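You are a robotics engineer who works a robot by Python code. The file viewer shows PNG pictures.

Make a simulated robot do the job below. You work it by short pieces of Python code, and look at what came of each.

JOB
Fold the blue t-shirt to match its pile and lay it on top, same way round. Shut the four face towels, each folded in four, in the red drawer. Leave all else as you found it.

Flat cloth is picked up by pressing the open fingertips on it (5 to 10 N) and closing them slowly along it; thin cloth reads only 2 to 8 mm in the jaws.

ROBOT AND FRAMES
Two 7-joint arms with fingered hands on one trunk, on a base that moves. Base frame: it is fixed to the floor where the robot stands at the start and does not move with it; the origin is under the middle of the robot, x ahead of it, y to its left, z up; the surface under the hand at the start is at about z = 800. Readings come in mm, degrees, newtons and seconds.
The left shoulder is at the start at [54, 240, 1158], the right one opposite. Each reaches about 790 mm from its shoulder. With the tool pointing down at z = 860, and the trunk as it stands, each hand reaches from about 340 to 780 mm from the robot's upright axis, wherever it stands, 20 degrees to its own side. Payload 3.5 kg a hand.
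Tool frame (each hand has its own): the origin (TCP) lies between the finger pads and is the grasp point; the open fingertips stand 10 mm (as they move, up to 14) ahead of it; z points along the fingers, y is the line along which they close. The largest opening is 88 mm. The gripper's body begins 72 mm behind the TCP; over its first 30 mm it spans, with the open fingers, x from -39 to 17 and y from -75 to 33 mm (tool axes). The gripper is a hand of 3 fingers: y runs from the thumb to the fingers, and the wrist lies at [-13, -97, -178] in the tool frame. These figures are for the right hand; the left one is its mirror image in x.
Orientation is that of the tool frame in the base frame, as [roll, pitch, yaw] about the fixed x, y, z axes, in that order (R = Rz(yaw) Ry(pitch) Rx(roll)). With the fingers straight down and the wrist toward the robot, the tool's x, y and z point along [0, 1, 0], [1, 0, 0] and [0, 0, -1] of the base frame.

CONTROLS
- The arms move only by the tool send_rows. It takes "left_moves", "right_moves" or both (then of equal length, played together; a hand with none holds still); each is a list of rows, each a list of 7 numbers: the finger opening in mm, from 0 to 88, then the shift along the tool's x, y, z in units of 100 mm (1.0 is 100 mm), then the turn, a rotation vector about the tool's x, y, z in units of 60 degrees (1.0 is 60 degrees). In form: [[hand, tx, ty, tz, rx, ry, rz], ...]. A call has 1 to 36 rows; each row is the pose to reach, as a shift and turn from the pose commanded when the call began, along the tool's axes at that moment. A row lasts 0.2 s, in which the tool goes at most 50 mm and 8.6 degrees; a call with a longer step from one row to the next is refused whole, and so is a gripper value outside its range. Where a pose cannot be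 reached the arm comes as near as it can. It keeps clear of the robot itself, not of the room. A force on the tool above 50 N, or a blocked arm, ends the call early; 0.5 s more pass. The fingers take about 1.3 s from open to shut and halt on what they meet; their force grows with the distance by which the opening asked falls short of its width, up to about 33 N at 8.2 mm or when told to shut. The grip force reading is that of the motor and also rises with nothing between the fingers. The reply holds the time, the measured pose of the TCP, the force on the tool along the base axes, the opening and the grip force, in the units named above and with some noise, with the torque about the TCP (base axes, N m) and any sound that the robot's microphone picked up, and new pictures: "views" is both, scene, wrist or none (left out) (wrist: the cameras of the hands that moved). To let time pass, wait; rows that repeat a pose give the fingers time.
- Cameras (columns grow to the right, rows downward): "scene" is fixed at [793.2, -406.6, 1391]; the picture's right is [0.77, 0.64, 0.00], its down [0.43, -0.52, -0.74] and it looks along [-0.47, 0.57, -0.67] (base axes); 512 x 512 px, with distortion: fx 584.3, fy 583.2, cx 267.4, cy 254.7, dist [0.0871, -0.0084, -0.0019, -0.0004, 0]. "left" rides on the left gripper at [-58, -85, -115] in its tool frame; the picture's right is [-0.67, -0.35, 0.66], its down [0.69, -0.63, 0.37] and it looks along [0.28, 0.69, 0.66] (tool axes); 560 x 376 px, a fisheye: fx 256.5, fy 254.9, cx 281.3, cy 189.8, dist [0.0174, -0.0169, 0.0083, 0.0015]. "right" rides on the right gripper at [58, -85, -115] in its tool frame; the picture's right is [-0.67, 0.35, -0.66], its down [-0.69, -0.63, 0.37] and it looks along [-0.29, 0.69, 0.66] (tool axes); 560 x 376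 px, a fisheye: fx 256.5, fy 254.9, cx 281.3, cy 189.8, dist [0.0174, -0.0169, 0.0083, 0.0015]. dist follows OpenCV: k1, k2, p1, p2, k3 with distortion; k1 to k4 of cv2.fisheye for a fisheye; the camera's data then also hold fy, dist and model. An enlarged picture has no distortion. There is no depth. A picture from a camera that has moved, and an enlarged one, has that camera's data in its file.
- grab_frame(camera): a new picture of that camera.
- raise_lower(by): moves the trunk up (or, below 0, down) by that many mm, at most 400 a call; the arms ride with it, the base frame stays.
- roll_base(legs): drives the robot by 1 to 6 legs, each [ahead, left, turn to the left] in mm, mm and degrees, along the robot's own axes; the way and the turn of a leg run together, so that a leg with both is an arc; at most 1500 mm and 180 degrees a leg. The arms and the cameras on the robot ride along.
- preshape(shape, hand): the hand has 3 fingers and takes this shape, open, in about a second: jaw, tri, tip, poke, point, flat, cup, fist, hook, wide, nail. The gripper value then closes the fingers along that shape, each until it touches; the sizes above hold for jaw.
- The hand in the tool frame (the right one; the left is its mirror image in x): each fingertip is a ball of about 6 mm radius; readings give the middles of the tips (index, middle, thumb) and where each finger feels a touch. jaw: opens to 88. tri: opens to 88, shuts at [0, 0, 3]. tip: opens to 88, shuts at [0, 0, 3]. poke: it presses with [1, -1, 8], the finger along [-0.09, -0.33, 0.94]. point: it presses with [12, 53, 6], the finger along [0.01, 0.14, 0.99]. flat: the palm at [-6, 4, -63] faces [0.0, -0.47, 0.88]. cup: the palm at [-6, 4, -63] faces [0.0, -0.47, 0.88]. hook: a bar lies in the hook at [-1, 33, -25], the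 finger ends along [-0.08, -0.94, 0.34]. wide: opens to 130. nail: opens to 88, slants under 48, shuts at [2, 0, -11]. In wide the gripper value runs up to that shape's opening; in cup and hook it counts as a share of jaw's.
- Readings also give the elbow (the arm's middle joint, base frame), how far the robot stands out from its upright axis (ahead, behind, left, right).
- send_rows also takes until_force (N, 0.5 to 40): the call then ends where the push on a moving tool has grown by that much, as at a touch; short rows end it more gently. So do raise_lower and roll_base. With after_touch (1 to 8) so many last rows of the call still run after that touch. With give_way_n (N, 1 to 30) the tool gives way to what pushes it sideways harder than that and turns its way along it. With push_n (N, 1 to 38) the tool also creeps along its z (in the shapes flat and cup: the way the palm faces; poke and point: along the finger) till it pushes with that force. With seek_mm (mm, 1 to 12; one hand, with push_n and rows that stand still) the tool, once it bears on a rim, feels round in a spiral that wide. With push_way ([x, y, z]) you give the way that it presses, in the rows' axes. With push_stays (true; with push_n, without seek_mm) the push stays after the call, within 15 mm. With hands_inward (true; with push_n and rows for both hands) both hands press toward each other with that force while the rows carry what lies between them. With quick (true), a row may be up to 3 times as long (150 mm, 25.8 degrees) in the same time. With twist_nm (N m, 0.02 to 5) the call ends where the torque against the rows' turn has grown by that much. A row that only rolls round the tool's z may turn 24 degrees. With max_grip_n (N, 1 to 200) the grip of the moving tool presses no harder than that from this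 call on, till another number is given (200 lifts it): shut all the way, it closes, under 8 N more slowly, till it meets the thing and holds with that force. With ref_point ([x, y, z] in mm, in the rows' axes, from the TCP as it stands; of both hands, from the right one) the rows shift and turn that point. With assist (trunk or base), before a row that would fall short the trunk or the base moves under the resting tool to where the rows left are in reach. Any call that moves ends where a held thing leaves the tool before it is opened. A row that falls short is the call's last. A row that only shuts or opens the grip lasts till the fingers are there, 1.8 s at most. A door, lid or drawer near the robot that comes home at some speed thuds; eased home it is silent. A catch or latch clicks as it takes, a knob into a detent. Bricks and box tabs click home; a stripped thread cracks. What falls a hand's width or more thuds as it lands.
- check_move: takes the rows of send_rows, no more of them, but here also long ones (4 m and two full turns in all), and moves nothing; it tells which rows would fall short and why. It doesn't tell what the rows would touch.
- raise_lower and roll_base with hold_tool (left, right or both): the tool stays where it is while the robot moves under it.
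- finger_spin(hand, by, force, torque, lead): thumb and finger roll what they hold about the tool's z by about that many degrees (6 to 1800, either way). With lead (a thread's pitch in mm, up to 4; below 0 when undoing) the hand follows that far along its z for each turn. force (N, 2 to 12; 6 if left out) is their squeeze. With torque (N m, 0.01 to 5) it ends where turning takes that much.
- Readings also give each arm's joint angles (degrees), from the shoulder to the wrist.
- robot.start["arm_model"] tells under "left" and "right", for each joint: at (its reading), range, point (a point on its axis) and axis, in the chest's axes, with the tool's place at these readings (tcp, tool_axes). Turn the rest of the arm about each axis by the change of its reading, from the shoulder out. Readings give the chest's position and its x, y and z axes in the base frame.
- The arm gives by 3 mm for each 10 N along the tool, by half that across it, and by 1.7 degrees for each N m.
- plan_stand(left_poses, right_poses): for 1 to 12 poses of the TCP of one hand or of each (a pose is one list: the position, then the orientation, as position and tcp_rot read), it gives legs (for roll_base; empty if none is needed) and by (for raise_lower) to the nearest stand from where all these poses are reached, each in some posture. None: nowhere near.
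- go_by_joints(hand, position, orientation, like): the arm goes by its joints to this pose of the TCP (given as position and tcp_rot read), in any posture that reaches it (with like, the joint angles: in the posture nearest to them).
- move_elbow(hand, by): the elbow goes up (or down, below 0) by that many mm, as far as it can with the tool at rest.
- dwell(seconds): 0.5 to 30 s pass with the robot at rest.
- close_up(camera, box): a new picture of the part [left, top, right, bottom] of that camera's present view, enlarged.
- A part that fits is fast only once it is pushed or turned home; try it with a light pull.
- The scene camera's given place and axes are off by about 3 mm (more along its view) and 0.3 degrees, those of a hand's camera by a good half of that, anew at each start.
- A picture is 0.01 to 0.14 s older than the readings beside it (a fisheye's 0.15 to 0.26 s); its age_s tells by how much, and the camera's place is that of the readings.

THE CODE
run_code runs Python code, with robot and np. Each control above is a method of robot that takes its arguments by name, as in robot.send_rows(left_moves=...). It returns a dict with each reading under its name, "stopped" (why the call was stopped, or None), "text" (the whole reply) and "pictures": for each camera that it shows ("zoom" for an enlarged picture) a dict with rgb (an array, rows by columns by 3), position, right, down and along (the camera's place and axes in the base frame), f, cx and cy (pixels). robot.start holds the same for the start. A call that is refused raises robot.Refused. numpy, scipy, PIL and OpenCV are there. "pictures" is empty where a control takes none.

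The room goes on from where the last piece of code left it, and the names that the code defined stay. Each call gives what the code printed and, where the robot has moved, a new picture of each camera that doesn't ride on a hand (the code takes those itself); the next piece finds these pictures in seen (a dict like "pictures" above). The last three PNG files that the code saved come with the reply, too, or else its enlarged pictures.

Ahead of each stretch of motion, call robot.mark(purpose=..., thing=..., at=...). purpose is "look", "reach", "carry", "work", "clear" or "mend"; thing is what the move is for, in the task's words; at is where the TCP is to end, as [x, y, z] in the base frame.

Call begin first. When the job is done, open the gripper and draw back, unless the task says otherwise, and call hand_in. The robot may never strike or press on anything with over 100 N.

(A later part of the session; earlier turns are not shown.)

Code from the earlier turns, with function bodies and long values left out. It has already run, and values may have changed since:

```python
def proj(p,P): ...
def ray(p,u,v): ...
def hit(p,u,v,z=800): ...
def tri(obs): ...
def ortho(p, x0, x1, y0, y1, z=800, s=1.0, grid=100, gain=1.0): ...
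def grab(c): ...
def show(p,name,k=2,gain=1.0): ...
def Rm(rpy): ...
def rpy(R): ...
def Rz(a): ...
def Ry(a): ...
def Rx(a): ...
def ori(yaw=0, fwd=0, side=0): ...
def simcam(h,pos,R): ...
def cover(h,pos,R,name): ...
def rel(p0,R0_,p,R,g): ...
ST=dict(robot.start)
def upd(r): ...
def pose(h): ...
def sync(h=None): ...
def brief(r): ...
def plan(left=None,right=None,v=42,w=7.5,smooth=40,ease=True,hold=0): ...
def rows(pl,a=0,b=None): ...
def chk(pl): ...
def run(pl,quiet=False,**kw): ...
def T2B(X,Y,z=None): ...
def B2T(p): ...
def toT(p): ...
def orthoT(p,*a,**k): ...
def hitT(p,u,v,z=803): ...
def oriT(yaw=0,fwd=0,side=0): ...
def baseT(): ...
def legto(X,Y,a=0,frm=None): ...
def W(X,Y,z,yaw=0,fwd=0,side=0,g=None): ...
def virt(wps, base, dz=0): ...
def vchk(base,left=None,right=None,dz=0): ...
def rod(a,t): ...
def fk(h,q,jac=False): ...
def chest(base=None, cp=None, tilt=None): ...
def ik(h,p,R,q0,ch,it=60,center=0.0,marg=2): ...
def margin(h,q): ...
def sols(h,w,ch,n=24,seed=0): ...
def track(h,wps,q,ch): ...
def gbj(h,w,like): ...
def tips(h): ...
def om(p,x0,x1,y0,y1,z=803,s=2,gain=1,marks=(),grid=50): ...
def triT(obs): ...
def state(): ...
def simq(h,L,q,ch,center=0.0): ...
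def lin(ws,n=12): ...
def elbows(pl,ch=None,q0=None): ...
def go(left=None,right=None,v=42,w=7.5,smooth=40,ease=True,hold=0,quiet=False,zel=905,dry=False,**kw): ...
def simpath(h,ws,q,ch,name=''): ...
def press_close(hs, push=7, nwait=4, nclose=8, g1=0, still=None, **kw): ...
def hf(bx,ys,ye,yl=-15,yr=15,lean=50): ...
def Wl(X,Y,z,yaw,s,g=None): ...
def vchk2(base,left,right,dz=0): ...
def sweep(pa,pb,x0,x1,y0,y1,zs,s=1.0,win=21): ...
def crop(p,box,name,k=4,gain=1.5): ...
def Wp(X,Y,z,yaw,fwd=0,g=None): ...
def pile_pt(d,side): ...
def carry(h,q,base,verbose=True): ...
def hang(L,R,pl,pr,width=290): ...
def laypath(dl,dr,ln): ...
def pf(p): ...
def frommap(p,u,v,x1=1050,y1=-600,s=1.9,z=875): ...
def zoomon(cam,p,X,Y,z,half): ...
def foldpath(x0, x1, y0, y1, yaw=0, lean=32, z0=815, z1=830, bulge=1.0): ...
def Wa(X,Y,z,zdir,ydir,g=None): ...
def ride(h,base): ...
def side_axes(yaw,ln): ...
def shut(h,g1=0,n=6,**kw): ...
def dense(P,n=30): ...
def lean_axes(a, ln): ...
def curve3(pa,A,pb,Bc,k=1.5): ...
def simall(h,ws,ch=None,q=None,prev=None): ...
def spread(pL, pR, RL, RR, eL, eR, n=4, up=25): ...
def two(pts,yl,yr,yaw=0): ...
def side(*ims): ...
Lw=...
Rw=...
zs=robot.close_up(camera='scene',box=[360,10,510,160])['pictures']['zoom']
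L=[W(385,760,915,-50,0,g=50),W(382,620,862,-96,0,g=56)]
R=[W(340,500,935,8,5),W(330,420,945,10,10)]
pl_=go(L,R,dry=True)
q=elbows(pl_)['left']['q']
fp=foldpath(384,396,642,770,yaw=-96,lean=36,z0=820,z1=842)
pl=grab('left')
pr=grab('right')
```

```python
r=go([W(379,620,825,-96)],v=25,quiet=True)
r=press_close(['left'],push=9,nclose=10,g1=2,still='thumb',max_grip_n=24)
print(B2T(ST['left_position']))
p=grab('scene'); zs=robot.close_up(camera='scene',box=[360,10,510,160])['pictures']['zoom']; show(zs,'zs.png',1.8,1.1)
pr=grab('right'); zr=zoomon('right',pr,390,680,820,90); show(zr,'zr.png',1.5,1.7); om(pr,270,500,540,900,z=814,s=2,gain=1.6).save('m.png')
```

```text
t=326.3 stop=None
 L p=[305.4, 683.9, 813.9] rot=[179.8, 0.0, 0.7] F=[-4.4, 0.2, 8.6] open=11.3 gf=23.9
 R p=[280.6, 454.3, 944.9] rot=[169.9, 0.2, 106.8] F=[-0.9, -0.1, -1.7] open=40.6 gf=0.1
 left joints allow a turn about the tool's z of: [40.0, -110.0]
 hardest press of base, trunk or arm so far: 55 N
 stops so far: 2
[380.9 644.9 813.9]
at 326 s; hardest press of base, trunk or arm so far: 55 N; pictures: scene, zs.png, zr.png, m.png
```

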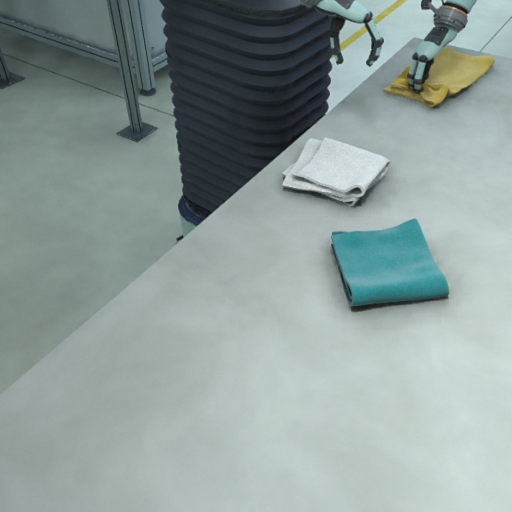

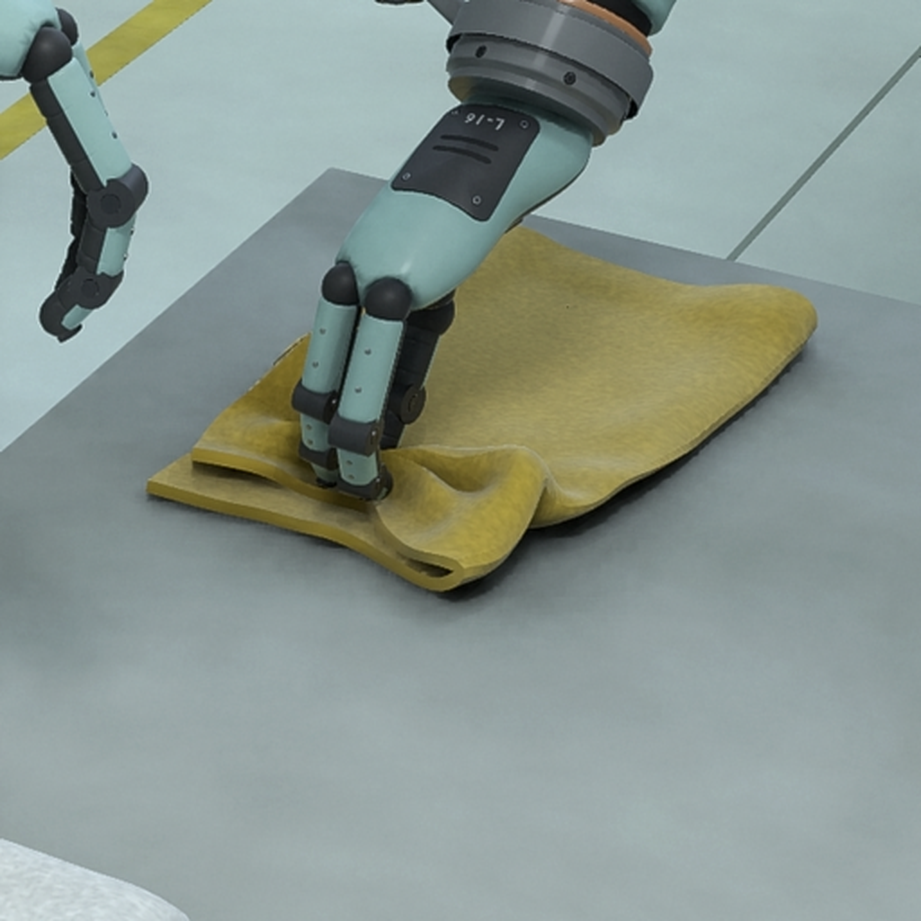

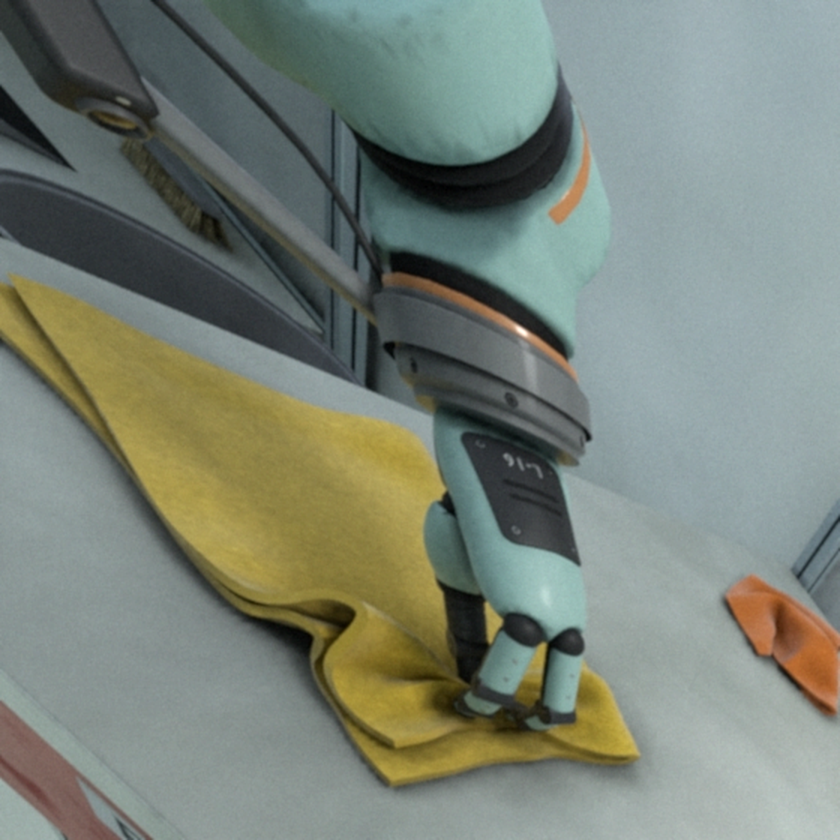

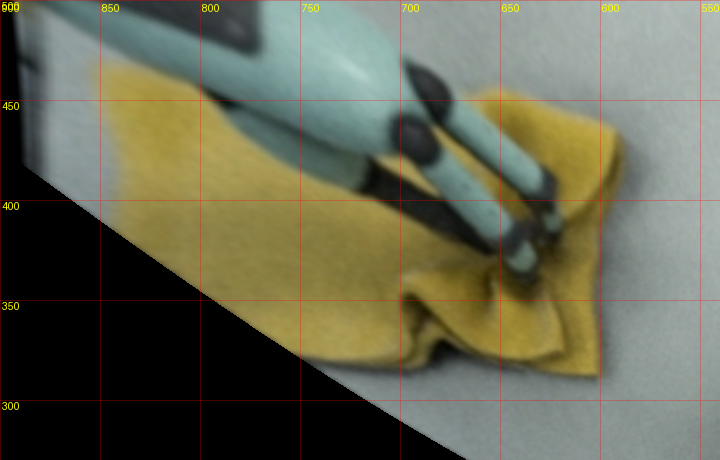

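```python
fp=foldpath(381,396,645,765,yaw=-96,lean=36,z0=820,z1=842,bulge=1.15)
robot.mark(purpose='work',thing='yellow face towel, second fold',at=T2B(396,765,842).tolist())
r=go([fp[0],W(382,652,852,-96,4)],v=20)
p=grab('scene'); zs=robot.close_up(camera='scene',box=[360,10,510,160])['pictures']['zoom']; show(zs,'zs.png',1.8,1.1)
pr=grab('right'); zr=zoomon('right',pr,380,650,825,60); show(zr,'zr.png',1.5,1.7)
```

```text
t=327.7 stop=None
 L p=[306.2, 692.4, 851.2] rot=[176.3, 0.2, 0.3] F=[-2.2, 0.7, 2.3] open=10.8 gf=24.2
 R p=[281.2, 454.3, 944.8] rot=[169.9, 0.2, 106.8] F=[-1.6, -1.3, -2.1] open=40.6 gf=0.0
 left joints allow a turn about the tool's z of: [50.0, -120.0]
 hardest press of base, trunk or arm so far: 55 N
 stops so far: 2
at 328 s; hardest press of base, trunk or arm so far: 55 N; pictures: scene, zs.png, zr.png
```

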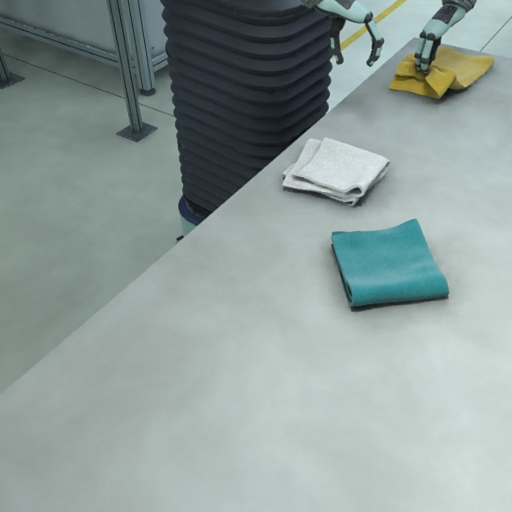

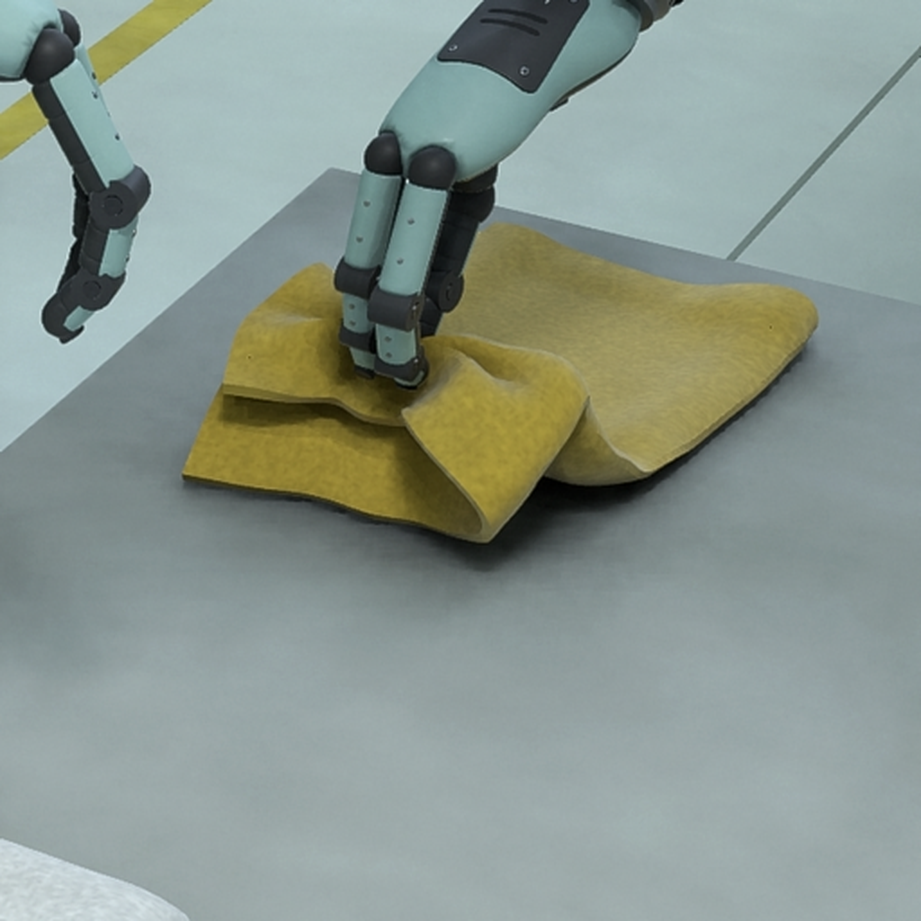

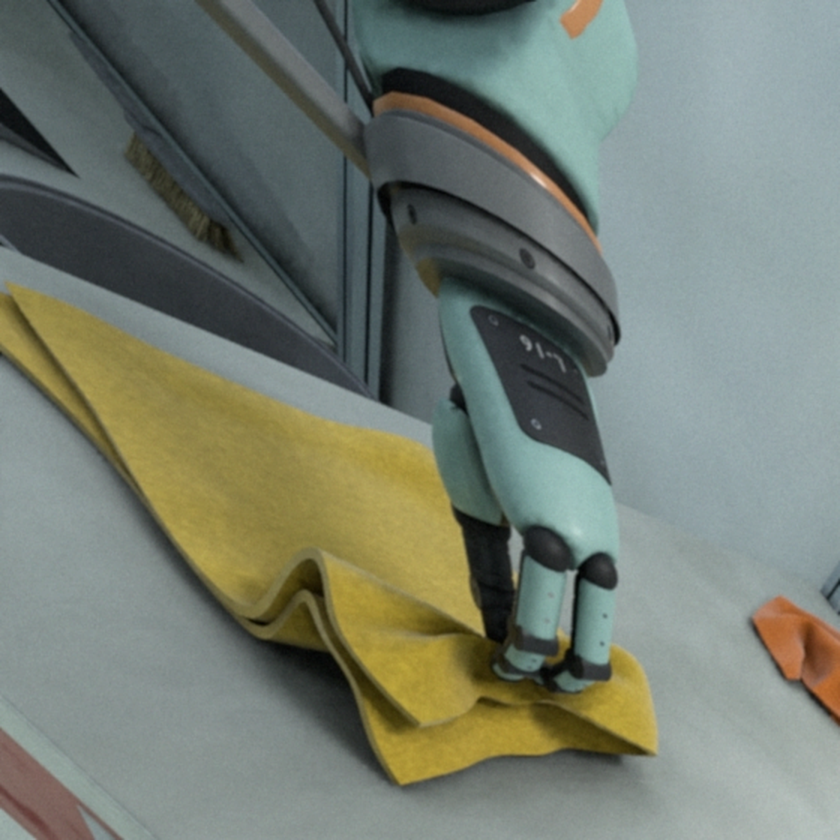

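```python
fp=foldpath(381,394,645,755,yaw=-96,lean=36,z0=820,z1=843,bulge=1.25)
r=go(fp[2:],v=24)
p=grab('scene'); zs=robot.close_up(camera='scene',box=[375,10,505,140])['pictures']['zoom']; show(zs,'zs.png',1.8,1.1)
pr=grab('right'); zr=zoomon('right',pr,390,760,825,55); show(zr,'zr.png',1.5,1.7); pl=grab('left'); show(pl,'l.png',1.6,1.3)
```

```text
t=329.8 stop=None
 L p=[305.9, 794.9, 842.3] rot=[143.8, 0.2, 0.6] F=[-2.1, 2.4, 1.5] open=6.5 gf=19.7
 R p=[281.1, 454.5, 944.8] rot=[169.9, 0.2, 106.8] F=[-1.0, -0.9, -0.7] open=40.6 gf=0.0
 left joints allow a turn about the tool's z of: [180.0, -150.0]
 hardest press of base, trunk or arm so far: 55 N
 stops so far: 2
at 330 s; hardest press of base, trunk or arm so far: 55 N; pictures: scene, zs.png, zr.png, l.png
```

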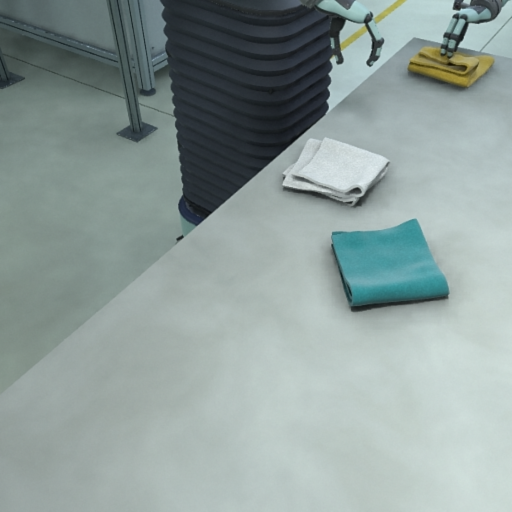

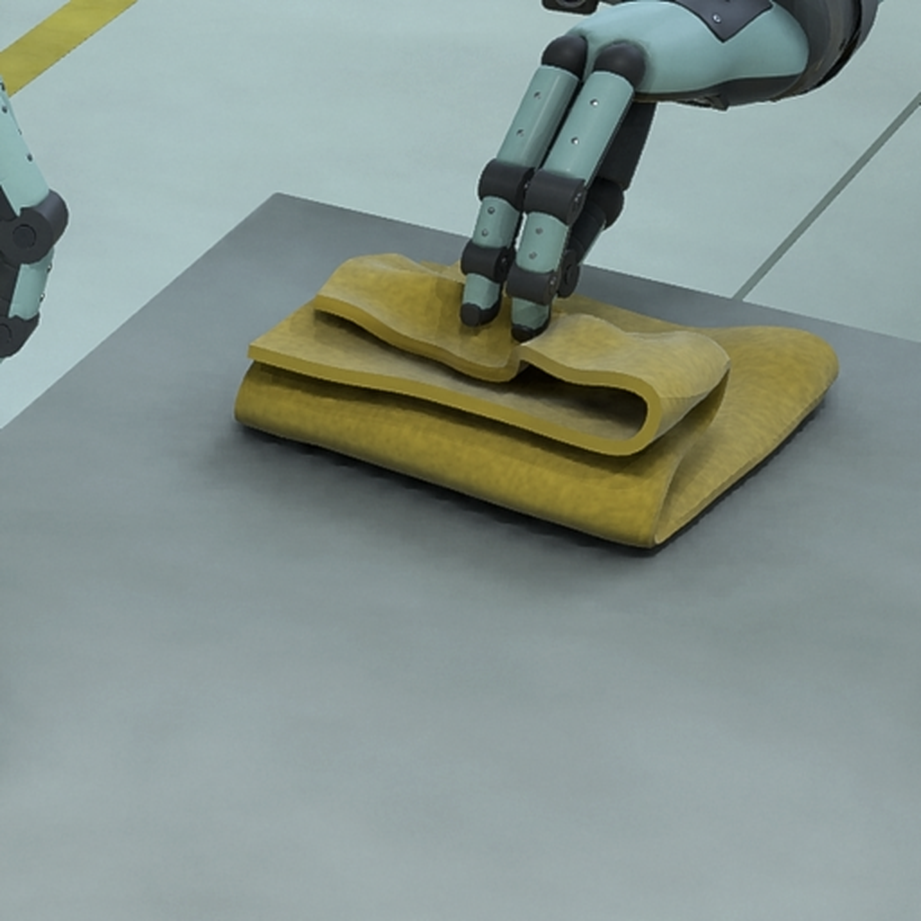

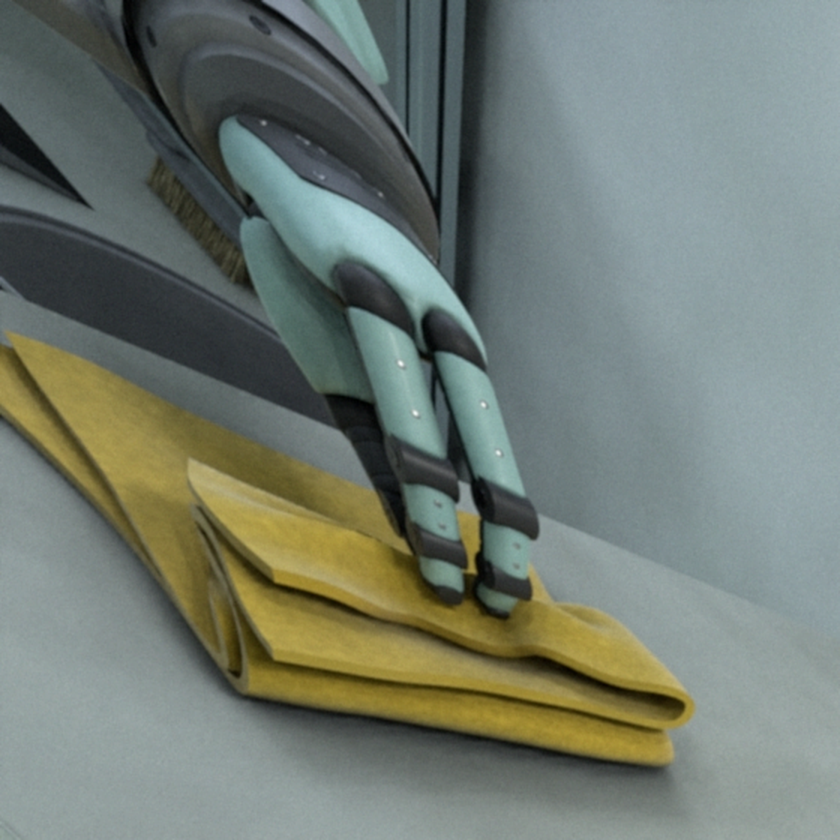

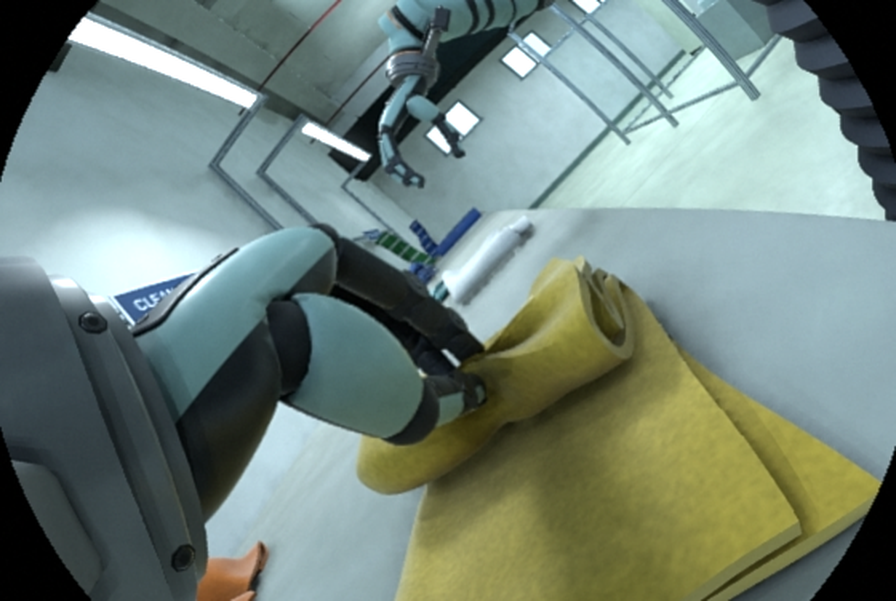

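```python
k=1.8
print('fold far',hitT(zs,657/k,545/k,803),hitT(zs,660/k,520/k,812),'end far',hitT(zs,838/k,368/k,810),'fold near',hitT(zs,236/k,410/k,811))
print('fold near',triT([(zs,236/k,410/k),(zr,243/1.5,685/1.5)]))
print('curl corner low',triT([(zs,250/k,352/k),(zr,273/1.5,655/1.5)]),'top',triT([(zs,315/k,300/k),(zr,276/1.5,575/1.5)]))
print('curl far',triT([(zs,645/k,445/k),(zr,690/1.5,718/1.5)]))
print('end near', hitT(pl,880/1.6,487/1.6,807),hitT(pl,798/1.6,522/1.6,814))
```

```text
fold far [457.6 722.5 803. ] [457.3 720.  812. ] end far [468.4 857.3 810. ] fold near [320.8 722.4 811. ]
fold near (array([321.6, 717.6, 811.8]), [1.5, 1.5])
curl corner low (array([325.4, 709.1, 833.7]), [2.5, 2.5]) top (array([336.6, 729.1, 846.1]), [1.9, 1.9])
curl far (array([453. , 699. , 843.2]), [0.2, 0.2])
end near [330.  863.6 807. ] [345.2 859.2 814. ]
at 330 s; hardest press of base, trunk or arm so far: 55 N; pictures: none, as the robot has not moved
```

```python
Lw=[W(395,762,844,-96,34,g=28),W(395,762,895,-88,15,g=50),W(390,700,895,-45,0,g=70),W(386,672,868,-9,0),W(386,674,841,-6,0),W(392,740,842,-6),W(402,845,839,-6),W(403,856,885,-6),W(430,850,935,-6,0,g=46)]
pl_=go(Lw,None,v=28,smooth=12,dry=True)
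robot.mark(purpose='work',thing='yellow face towel, edge stroked flat',at=T2B(402,845,839).tolist())
r=go(Lw,None,v=26,smooth=12); state()
p=grab('scene'); zs=robot.close_up(camera='scene',box=[375,10,505,140])['pictures']['zoom']; show(zs,'zs.png',1.8,1.1)
pr=grab('right'); zr=zoomon('right',pr,390,780,825,55); show(zr,'zr.png',1.5,1.7); pl=grab('left'); om(pl,260,520,660,920,z=825,s=2.5,gain=1.2).save('m.png')
```

```text
every row is in reach 27 rows
  left {'zmin': 955, 'last': array([ 204., 1105., 1006.]), 'err': 0, 'marg': 30, 'wrist': 932, 'q': array([  49.,   37.,  -34.,  111.,   67., -114.,   90.])}
t=336.3 stop=None
 L p=[330.2, 893.7, 934.7] rot=[-179.7, 0.3, 90.8] F=[-0.8, 0.1, 0.1] open=47.0 gf=3.9
 R p=[280.9, 454.6, 944.8] rot=[169.9, 0.2, 106.8] F=[-0.4, 0.6, 0.9] open=40.6 gf=0.0
 left joints allow a turn about the tool's z of: [160.0, -30.0]
 hardest press of base, trunk or arm so far: 55 N
 stops so far: 2
base [-103.9  759.5   -5.2] chest local [   7.6   -2.4 1167.3] tilt 6.9 travel [-244.0, 211.0] out [580.0, 260.0, 440.0, 600.0]
  left T [429.2 850.6 934.7] elbow [ 202.3 1104.2 1002. ] [48.6, 36.8, -33.3, 111.6, 67.8, -116.2, 90.4]
  right T [330.6 419.9 944.8] elbow [ -32.5  227.1 1081.1] [17.2, 74.1, -13.9, 127.0, 67.2, -65.5, 53.7]
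at 336 s; hardest press of base, trunk or arm so far: 55 N; pictures: scene, zs.png, zr.png, m.png
```

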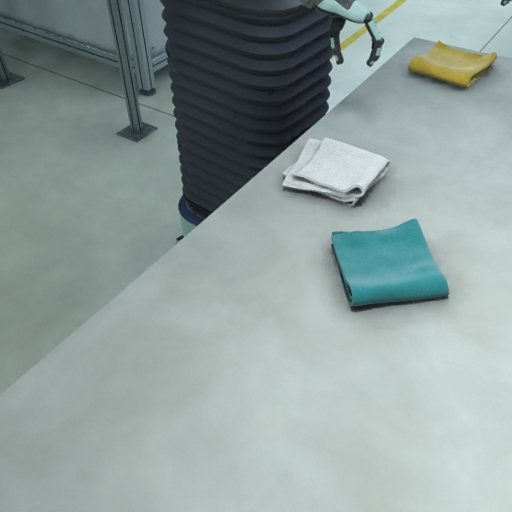

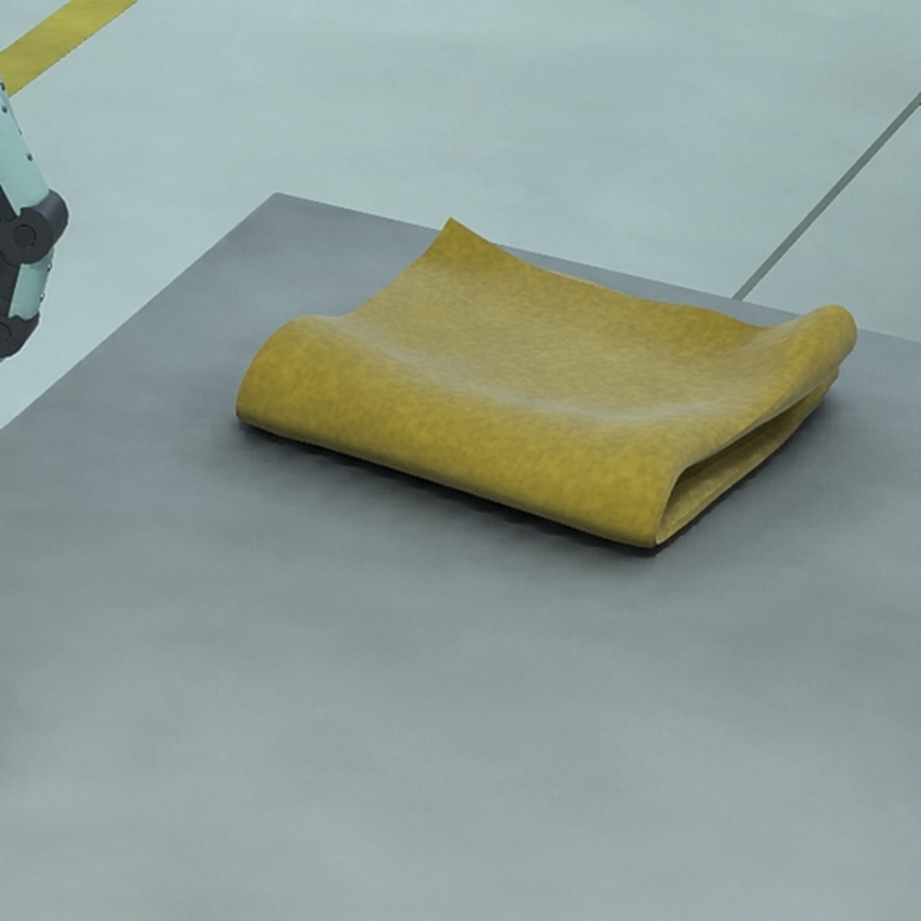

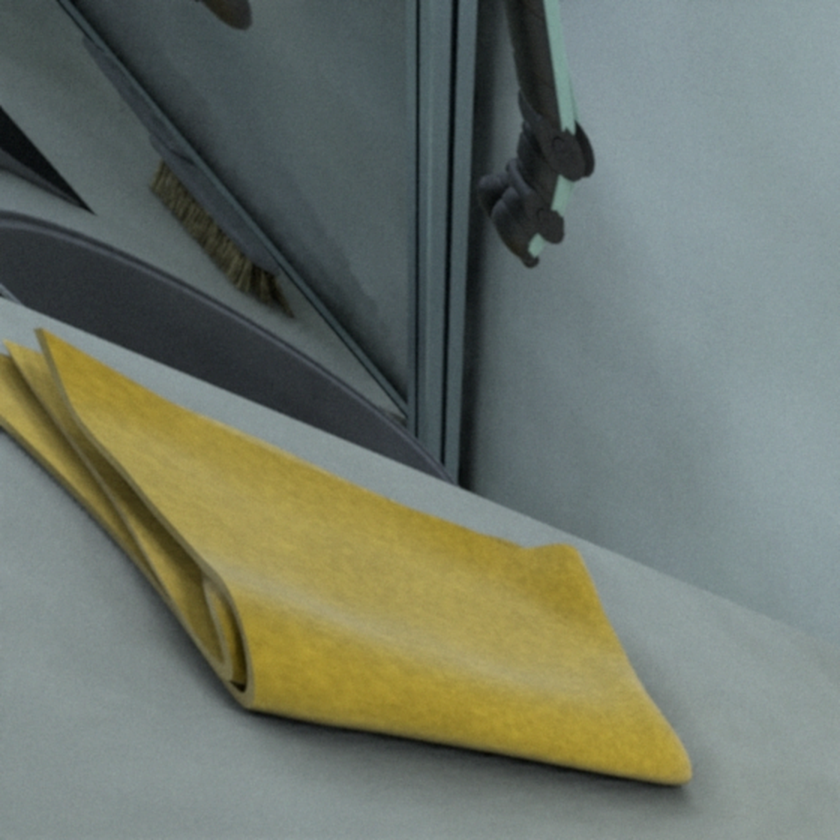

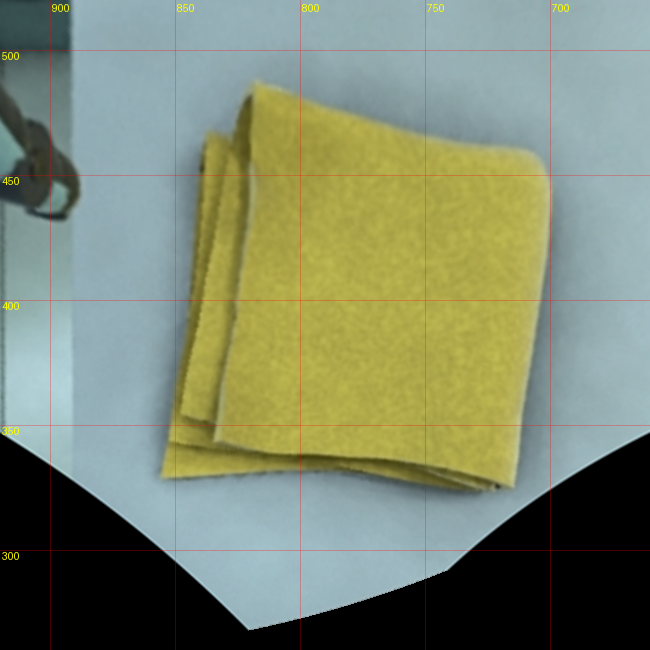

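```python
pl=grab('left'); pr=grab('right')
zl=zoomon('left',pl,770,710,825,70); zr=zoomon('right',pr,770,710,825,60)
show(zl,'zl.png',1.7,1.3); show(zr,'zr.png',1.7,1.7); show(pl,'l.png',1.6,1.2)
```

```text
at 336 s; hardest press of base, trunk or arm so far: 55 N; pictures: zl.png, zr.png, l.png
```

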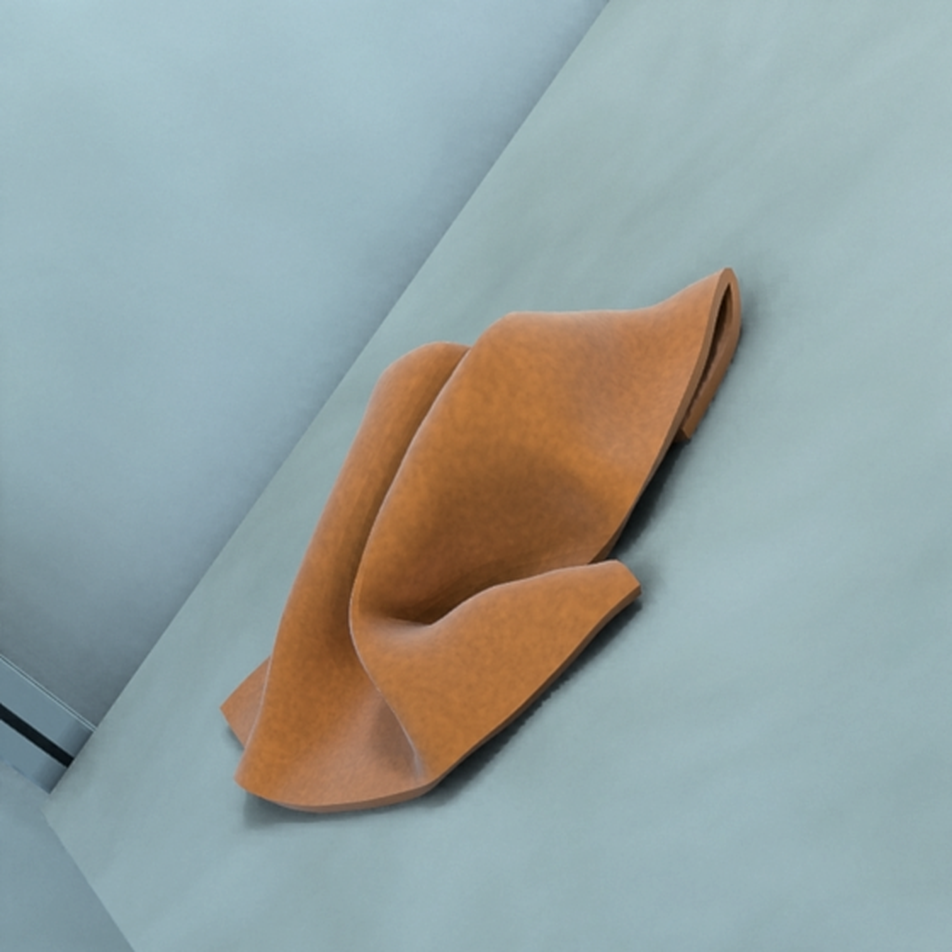

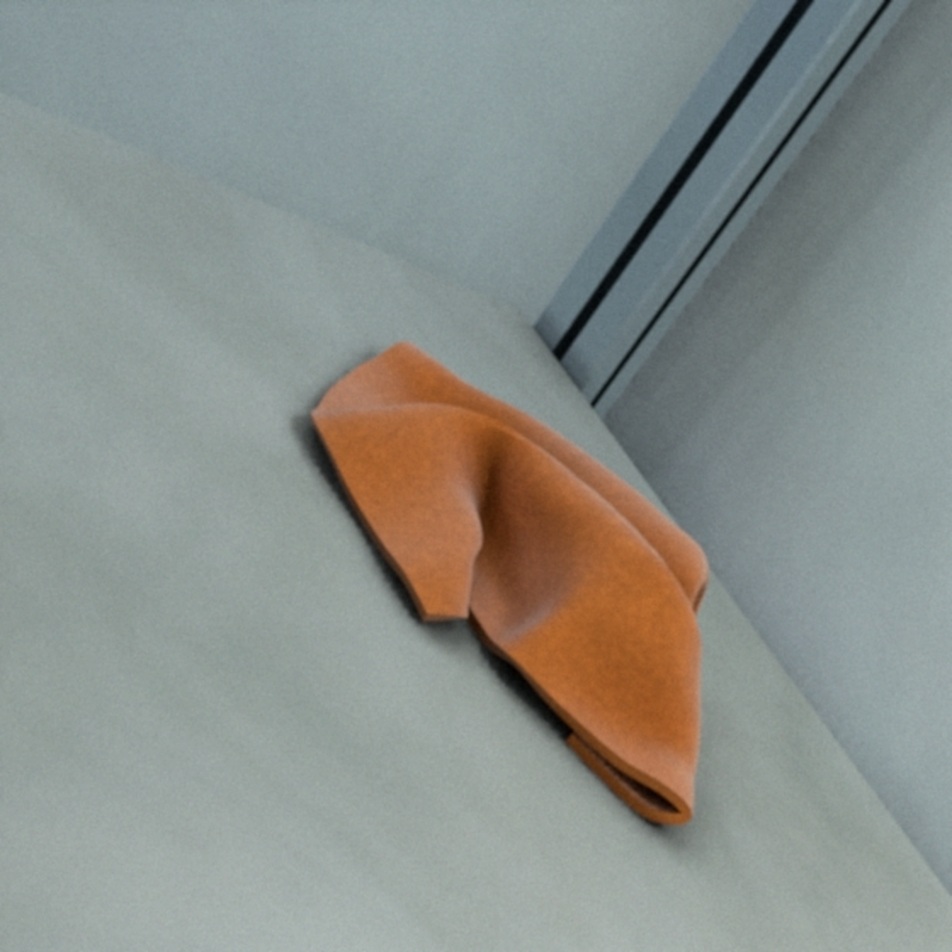

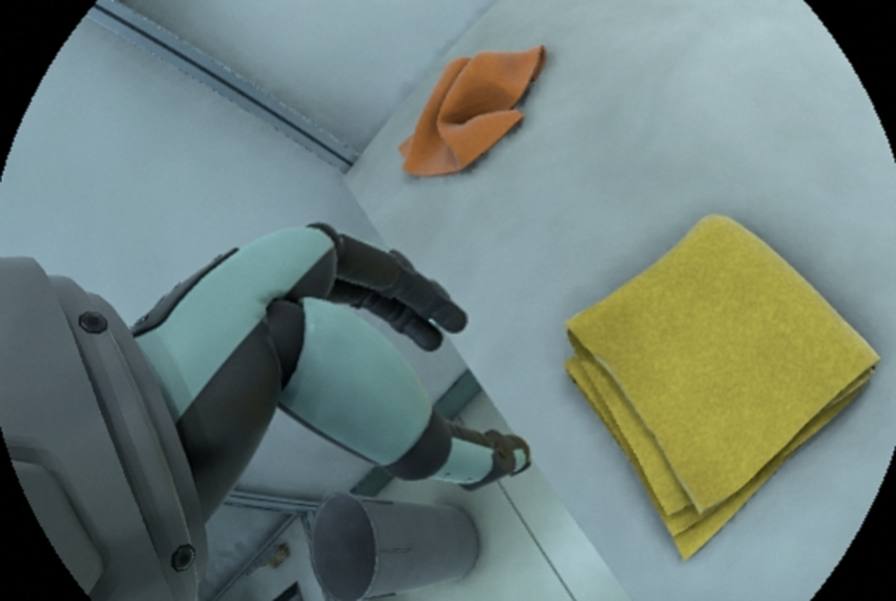

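```python
k=1.7
def t2(a,b): return triT([(zl,a[0]/k,a[1]/k),(zr,b[0]/k,b[1]/k)])
print('P',t2((640,588),(426,615)),'P2',t2((617,562),(467,613)),'Q',t2((688,436),(570,738)),'loop',t2((730,270),(692,812)),'kink',t2((430,783),(315,413)),'leftfold',t2((237,780),(402,343)),'dimple',t2((432,624),(482,535)))
e=curve3(zl,[(600,625),(560,668),(520,705),(470,750)],zr,[(426,615),(400,570),(365,515),(340,465),(315,413)],k=k)
e=curve3(zl,[(570,569),(520,580),(480,594)],zr,[(467,613),(470,580),(474,555),(482,535),(478,500)],k=k)
e=curve3(zl,[(605,545),(630,505),(660,450),(690,390),(712,320)],zr,[(472,612),(497,645),(530,680),(575,725),(640,770),(685,800)],k=k)
```

```text
P (array([695. , 692. , 808.8]), [2.5, 2.5]) P2 (array([709.2, 688.5, 813.6]), [1.2, 1.2]) Q (array([731.7, 641.1, 806.5]), [2.1, 2.1]) loop (array([751.7, 595.2, 819.5]), [2.2, 2.2]) kink (array([718.3, 775.3, 810.6]), [2.0, 2.0]) leftfold (array([810.1, 817.9, 819.3]), [4.2, 4.2]) dimple (array([775. , 731.3, 812. ]), [4.6, 4.6])
(600, 625) (array([716. , 702.4, 798.1]), [2.3, 2.3])
(560, 668) (array([741. , 715.1, 784.6]), [1.3, 1.3])
(520, 705) (array([768.4, 728.7, 770.6]), [0.9, 0.9])
(470, 750) (array([808.2, 748.4, 750.5]), [0.6, 0.6])
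(570, 569) (array([713.2, 699.6, 824.2]), [0.0, 0.0])
(520, 580) (array([727.3, 709.8, 827.6]), [0.0, 0.0])
(480, 594) (array([733.6, 720.5, 831.8]), [0.4, 0.4])
(605, 545) (array([749.2, 676. , 797.4]), [0.0, 0.0])
(630, 505) (array([749.3, 661.8, 799.3]), [0.0, 0.0])
(660, 450) (array([749.3, 643.9, 803.2]), [0.0, 0.0])
(690, 390) (array([746.1, 627.1, 810.1]), [0.0, 0.0])
(712, 320) (array([753.7, 606.7, 815.1]), [0.0, 0.0])
at 336 s; hardest press of base, trunk or arm so far: 55 N; pictures: none, as the robot has not moved
```

```python
nb=(5,800,0)
pr0=ride('right',nb); print(B2T(pr0[0]))
simall('right',[W(620,650,915,15,15),W(700,712,875,15,20),W(705,712,815,15,20),W(690,705,950,15,20),W(600,700,1200,15,15),W(580,690,1230,30,15)],chest(nb),None,pr0+(None,))
```

```text
[468.3 501.1 944.4]
[620. 650. 915.] right {'zmin': 1005, 'last': array([ 276.,  416., 1005.]), 'err': 0, 'marg': 21, 'wrist': 1062, 'q': array([ 48.,  39., -35.,  95.,  48., -71.,  55.])}
[700. 712. 875.] right {'zmin': 1002, 'last': array([ 317.,  502., 1009.]), 'err': 0, 'marg': 47, 'wrist': 1009, 'q': array([ 58.,  24., -40.,  66.,  34., -50.,  48.])}
[705. 712. 815.] right {'zmin': 998, 'last': array([313., 524., 998.]), 'err': 0, 'marg': 43, 'wrist': 949, 'q': array([ 57.,  20., -43.,  53.,  27., -37.,  45.])}
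[690. 705. 950.] right {'zmin': 1001, 'last': array([ 323.,  481., 1029.]), 'err': 0, 'marg': 45, 'wrist': 972, 'q': array([ 60.,  29., -37.,  77.,  42., -63.,  51.])}
[ 600.  700. 1200.] right {'zmin': 1043, 'last': array([ 358.,  467., 1156.]), 'err': 0, 'marg': 49, 'wrist': 1128, 'q': array([  82.,   38.,  -26.,   95.,   83., -114.,   73.])}
[ 580.  690. 1230.] right {'zmin': 1157, 'last': array([ 353.,  453., 1163.]), 'err': 0, 'marg': 49, 'wrist': 1352, 'q': array([  82.,   41.,  -19.,   94.,   95., -112.,   57.])}
at 336 s; hardest press of base, trunk or arm so far: 55 N; pictures: none, as the robot has not moved
```

```python
nb=(-20,790,0)
robot.mark(purpose='reach',thing='orange face towel, free corner',at=T2B(705,712,815).tolist())
r=upd(robot.roll_base(legs=[legto(*nb)])); sync()
r=go(None,[W(600,630,920,15,15,g=40),W(694,708,872,15,18,g=40)],quiet=True); state()
pl=grab('left'); pr=grab('right')
zl=zoomon('left',pl,730,710,820,50); zr=zoomon('right',pr,730,715,820,90)
show(zl,'zl.png',1.7,1.3); show(zr,'zr.png',1.7,1.7); om(pr,660,820,620,800,z=812,s=4,gain=1.6,marks=tips('right'),grid=20).save('m.png')
```

```text
base [-21.6 791.5   0.6] chest local [   8.5   -2.4 1167.3] tilt 7.0 travel [-244.0, 211.0] out [760.0, 250.0, 450.0, 360.0]
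  left T [500.5 931.7 934.2] elbow [ 250.2 1162.2 1002. ] [48.5, 36.8, -33.3, 111.9, 67.8, -116.4, 90.5]
  right T [694.6 707.8 871.4] elbow [ 303.1  514.  1024. ] [62.0, 21.4, -40.1, 56.7, 37.2, -47.6, 42.8]
at 341 s; hardest press of base, trunk or arm so far: 55 N; pictures: scene, zl.png, zr.png, m.png
```

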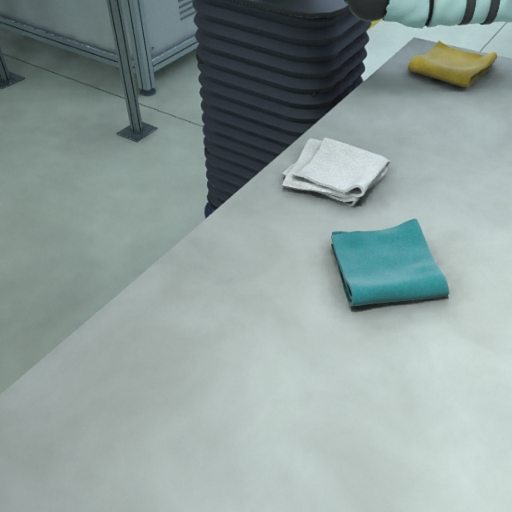

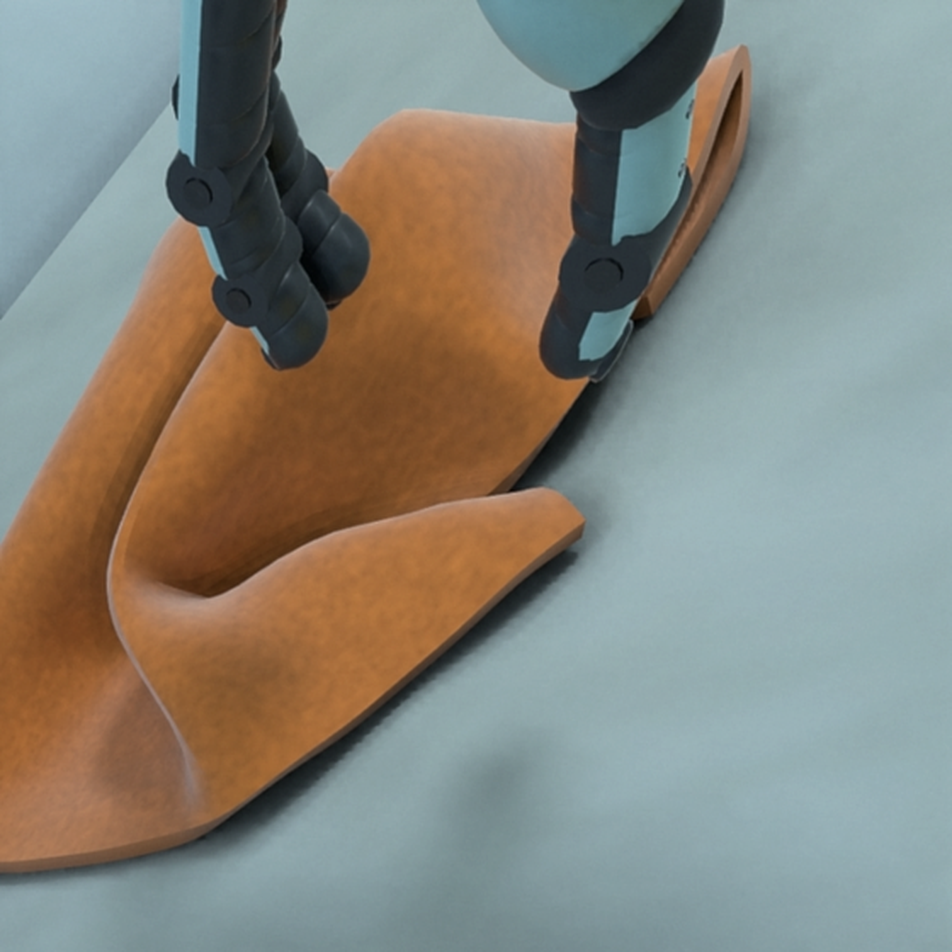

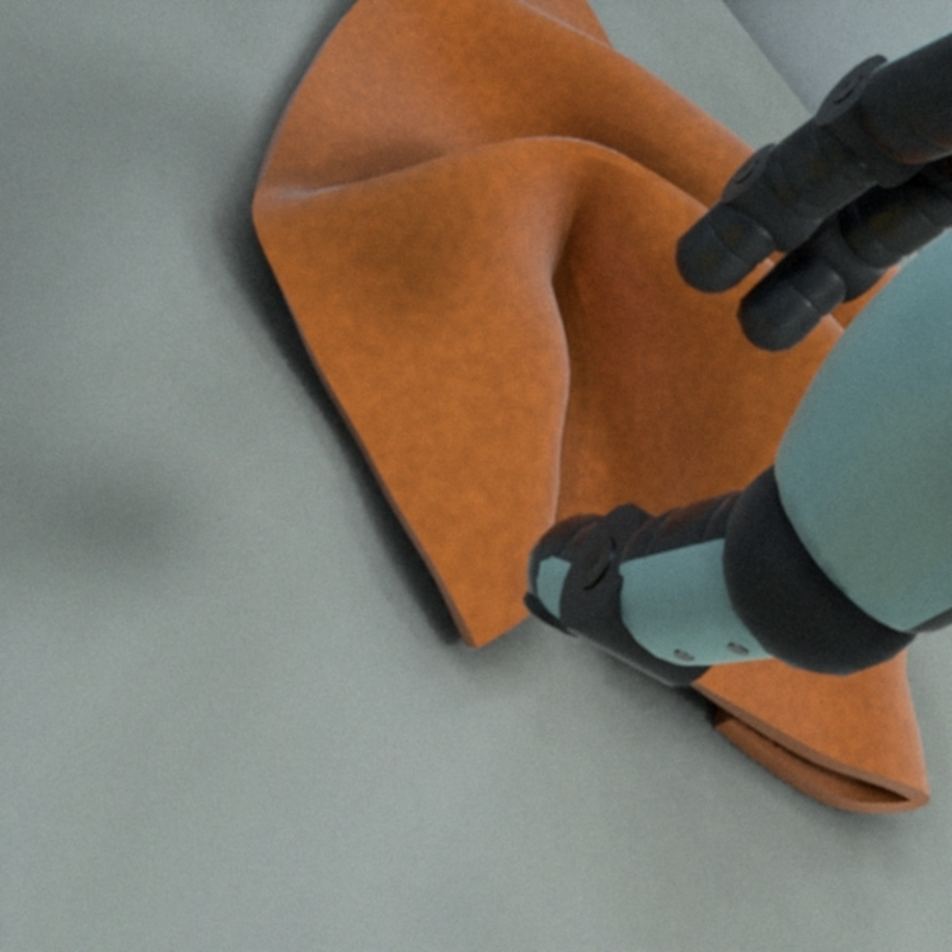

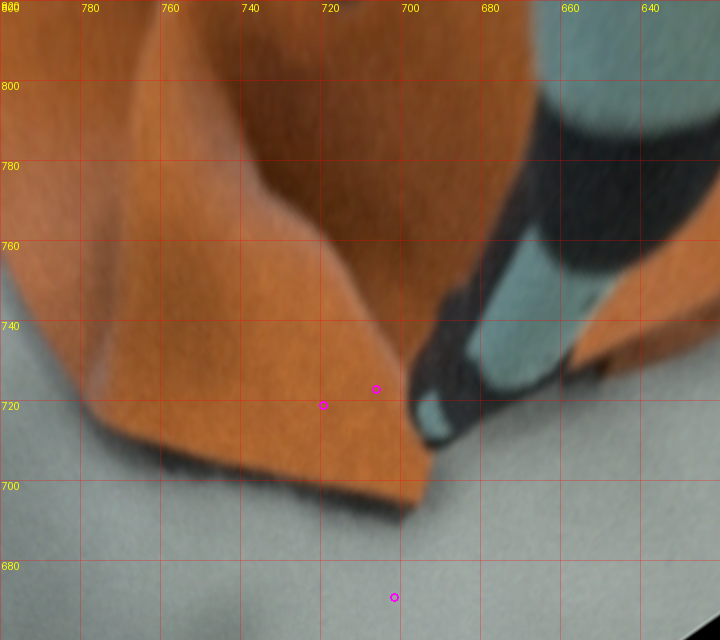

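```python
print('P top',t2((584,521),(478,646)),'P low',t2((582,535),(468,640)),'kink',t2((203,825),(255,208)))
print('shadow',hitT(zl,560/k,562/k,801),hitT(zr,440/k,635/k,801))
for a in ((540,560),(500,590),(440,645),(360,712)): print([hitT(zl,a[0]/k,a[1]/k,z) for z in (806,811,816)])
for a in ((455,600),(420,540),(380,465),(320,360)): print([hitT(zr,a[0]/k,a[1]/k,z) for z in (806,811,816)])
print(zl['position'],zr['position'],B2T(zl['position']),B2T(zr['position']))
```

```text
P top (array([689.3, 696.3, 818. ]), [0.1, 0.1]) P low (array([690. , 697.4, 815.7]), [0.4, 0.4]) kink (array([721.2, 776.2, 809.9]), [1.8, 1.8])
shadow [705.9 692.8 801. ] [699.8 698.  801. ]
[array([705.3, 696.9, 806. ]), array([699.4, 700.6, 811. ]), array([693.4, 704.2, 816. ])]
[array([708.2, 704.9, 806. ]), array([702.2, 708.4, 811. ]), array([696.2, 711.9, 816. ])]
[array([710.3, 719.4, 806. ]), array([704.2, 722.6, 811. ]), array([698.2, 725.8, 816. ])]
[array([714.7, 738.3, 806. ]), array([708.6, 741.1, 811. ]), array([702.5, 743.8, 816. ])]
[array([702.2, 701. , 806. ]), array([697.7, 702.1, 811. ]), array([693.1, 703.2, 816. ])]
[array([704.5, 712.4, 806. ]), array([699.8, 713.1, 811. ]), array([695.2, 713.8, 816. ])]
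[array([707.9, 726.5, 806. ]), array([703.1, 726.7, 811. ]), array([698.4, 726.9, 816. ])]
[array([712.2, 747.1, 806. ]), array([707.3, 746.7, 811. ]), array([702.4, 746.2, 816. ])]
[ 313.9  915.8 1050.2] [479.9 793.1 954.4] [ 415.6  874.4 1050.2] [566.6 733.7 954.4]
at 341 s; hardest press of base, trunk or arm so far: 55 N; pictures: none, as the robot has not moved
```

```python
Rw=[W(694,724,848,-2,34),W(700,724,828,-8,40),W(729,720,828,-8,40)]
pl_=go(None,Rw,smooth=10,dry=True)
r=go(None,Rw,v=18,smooth=10); print(np.round(tips('right'),1))
pl=grab('left'); pr=grab('right')
zl=zoomon('left',pl,720,715,820,40); zr=zoomon('right',pr,720,715,820,75)
show(zl,'zl.png',1.7,1.3); show(zr,'zr.png',1.7,1.7)
```

```text
right hand would fall short: row 6 (row 6: the arm is stretched; short by 3.0 mm and 0.0 degrees; the last pose is in reach with the trunk moved by -100.0 mm; with assist the robot looks for a place from which the rows are in reach) 6 rows
  right {'zmin': 974, 'last': array([ 299.,  647., 1039.]), 'err': 6, 'marg': 8, 'wrist': 902, 'q': array([ 70.,  -3., -31.,  10., -58., -36., 123.])}
Traceback (most recent call last):
  File "code144", line 3, in <module>
    r=go(None,Rw,v=18,smooth=10); print(np.round(tips('right'),1))
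  File "code26", line 14, in go
    if not t.startswith('every row is in reach') and 'assist' not in kw: raise RuntimeError('NOT MOVED: '+t)
                                                                         ^^^^^^^^^^^^^^^^^^^^^^^^^^^^^^^^^^^
RuntimeError: NOT MOVED: right hand would fall short: row 7 (row 7: the arm is stretched; short by 3.0 mm and 0.0 degrees; the last pose is in reach with the trunk moved by -100.0 mm; with assist the robot looks for a place from which the rows are in reach)
at 341 s; hardest press of base, trunk or arm so far: 55 N; pictures: scene
```

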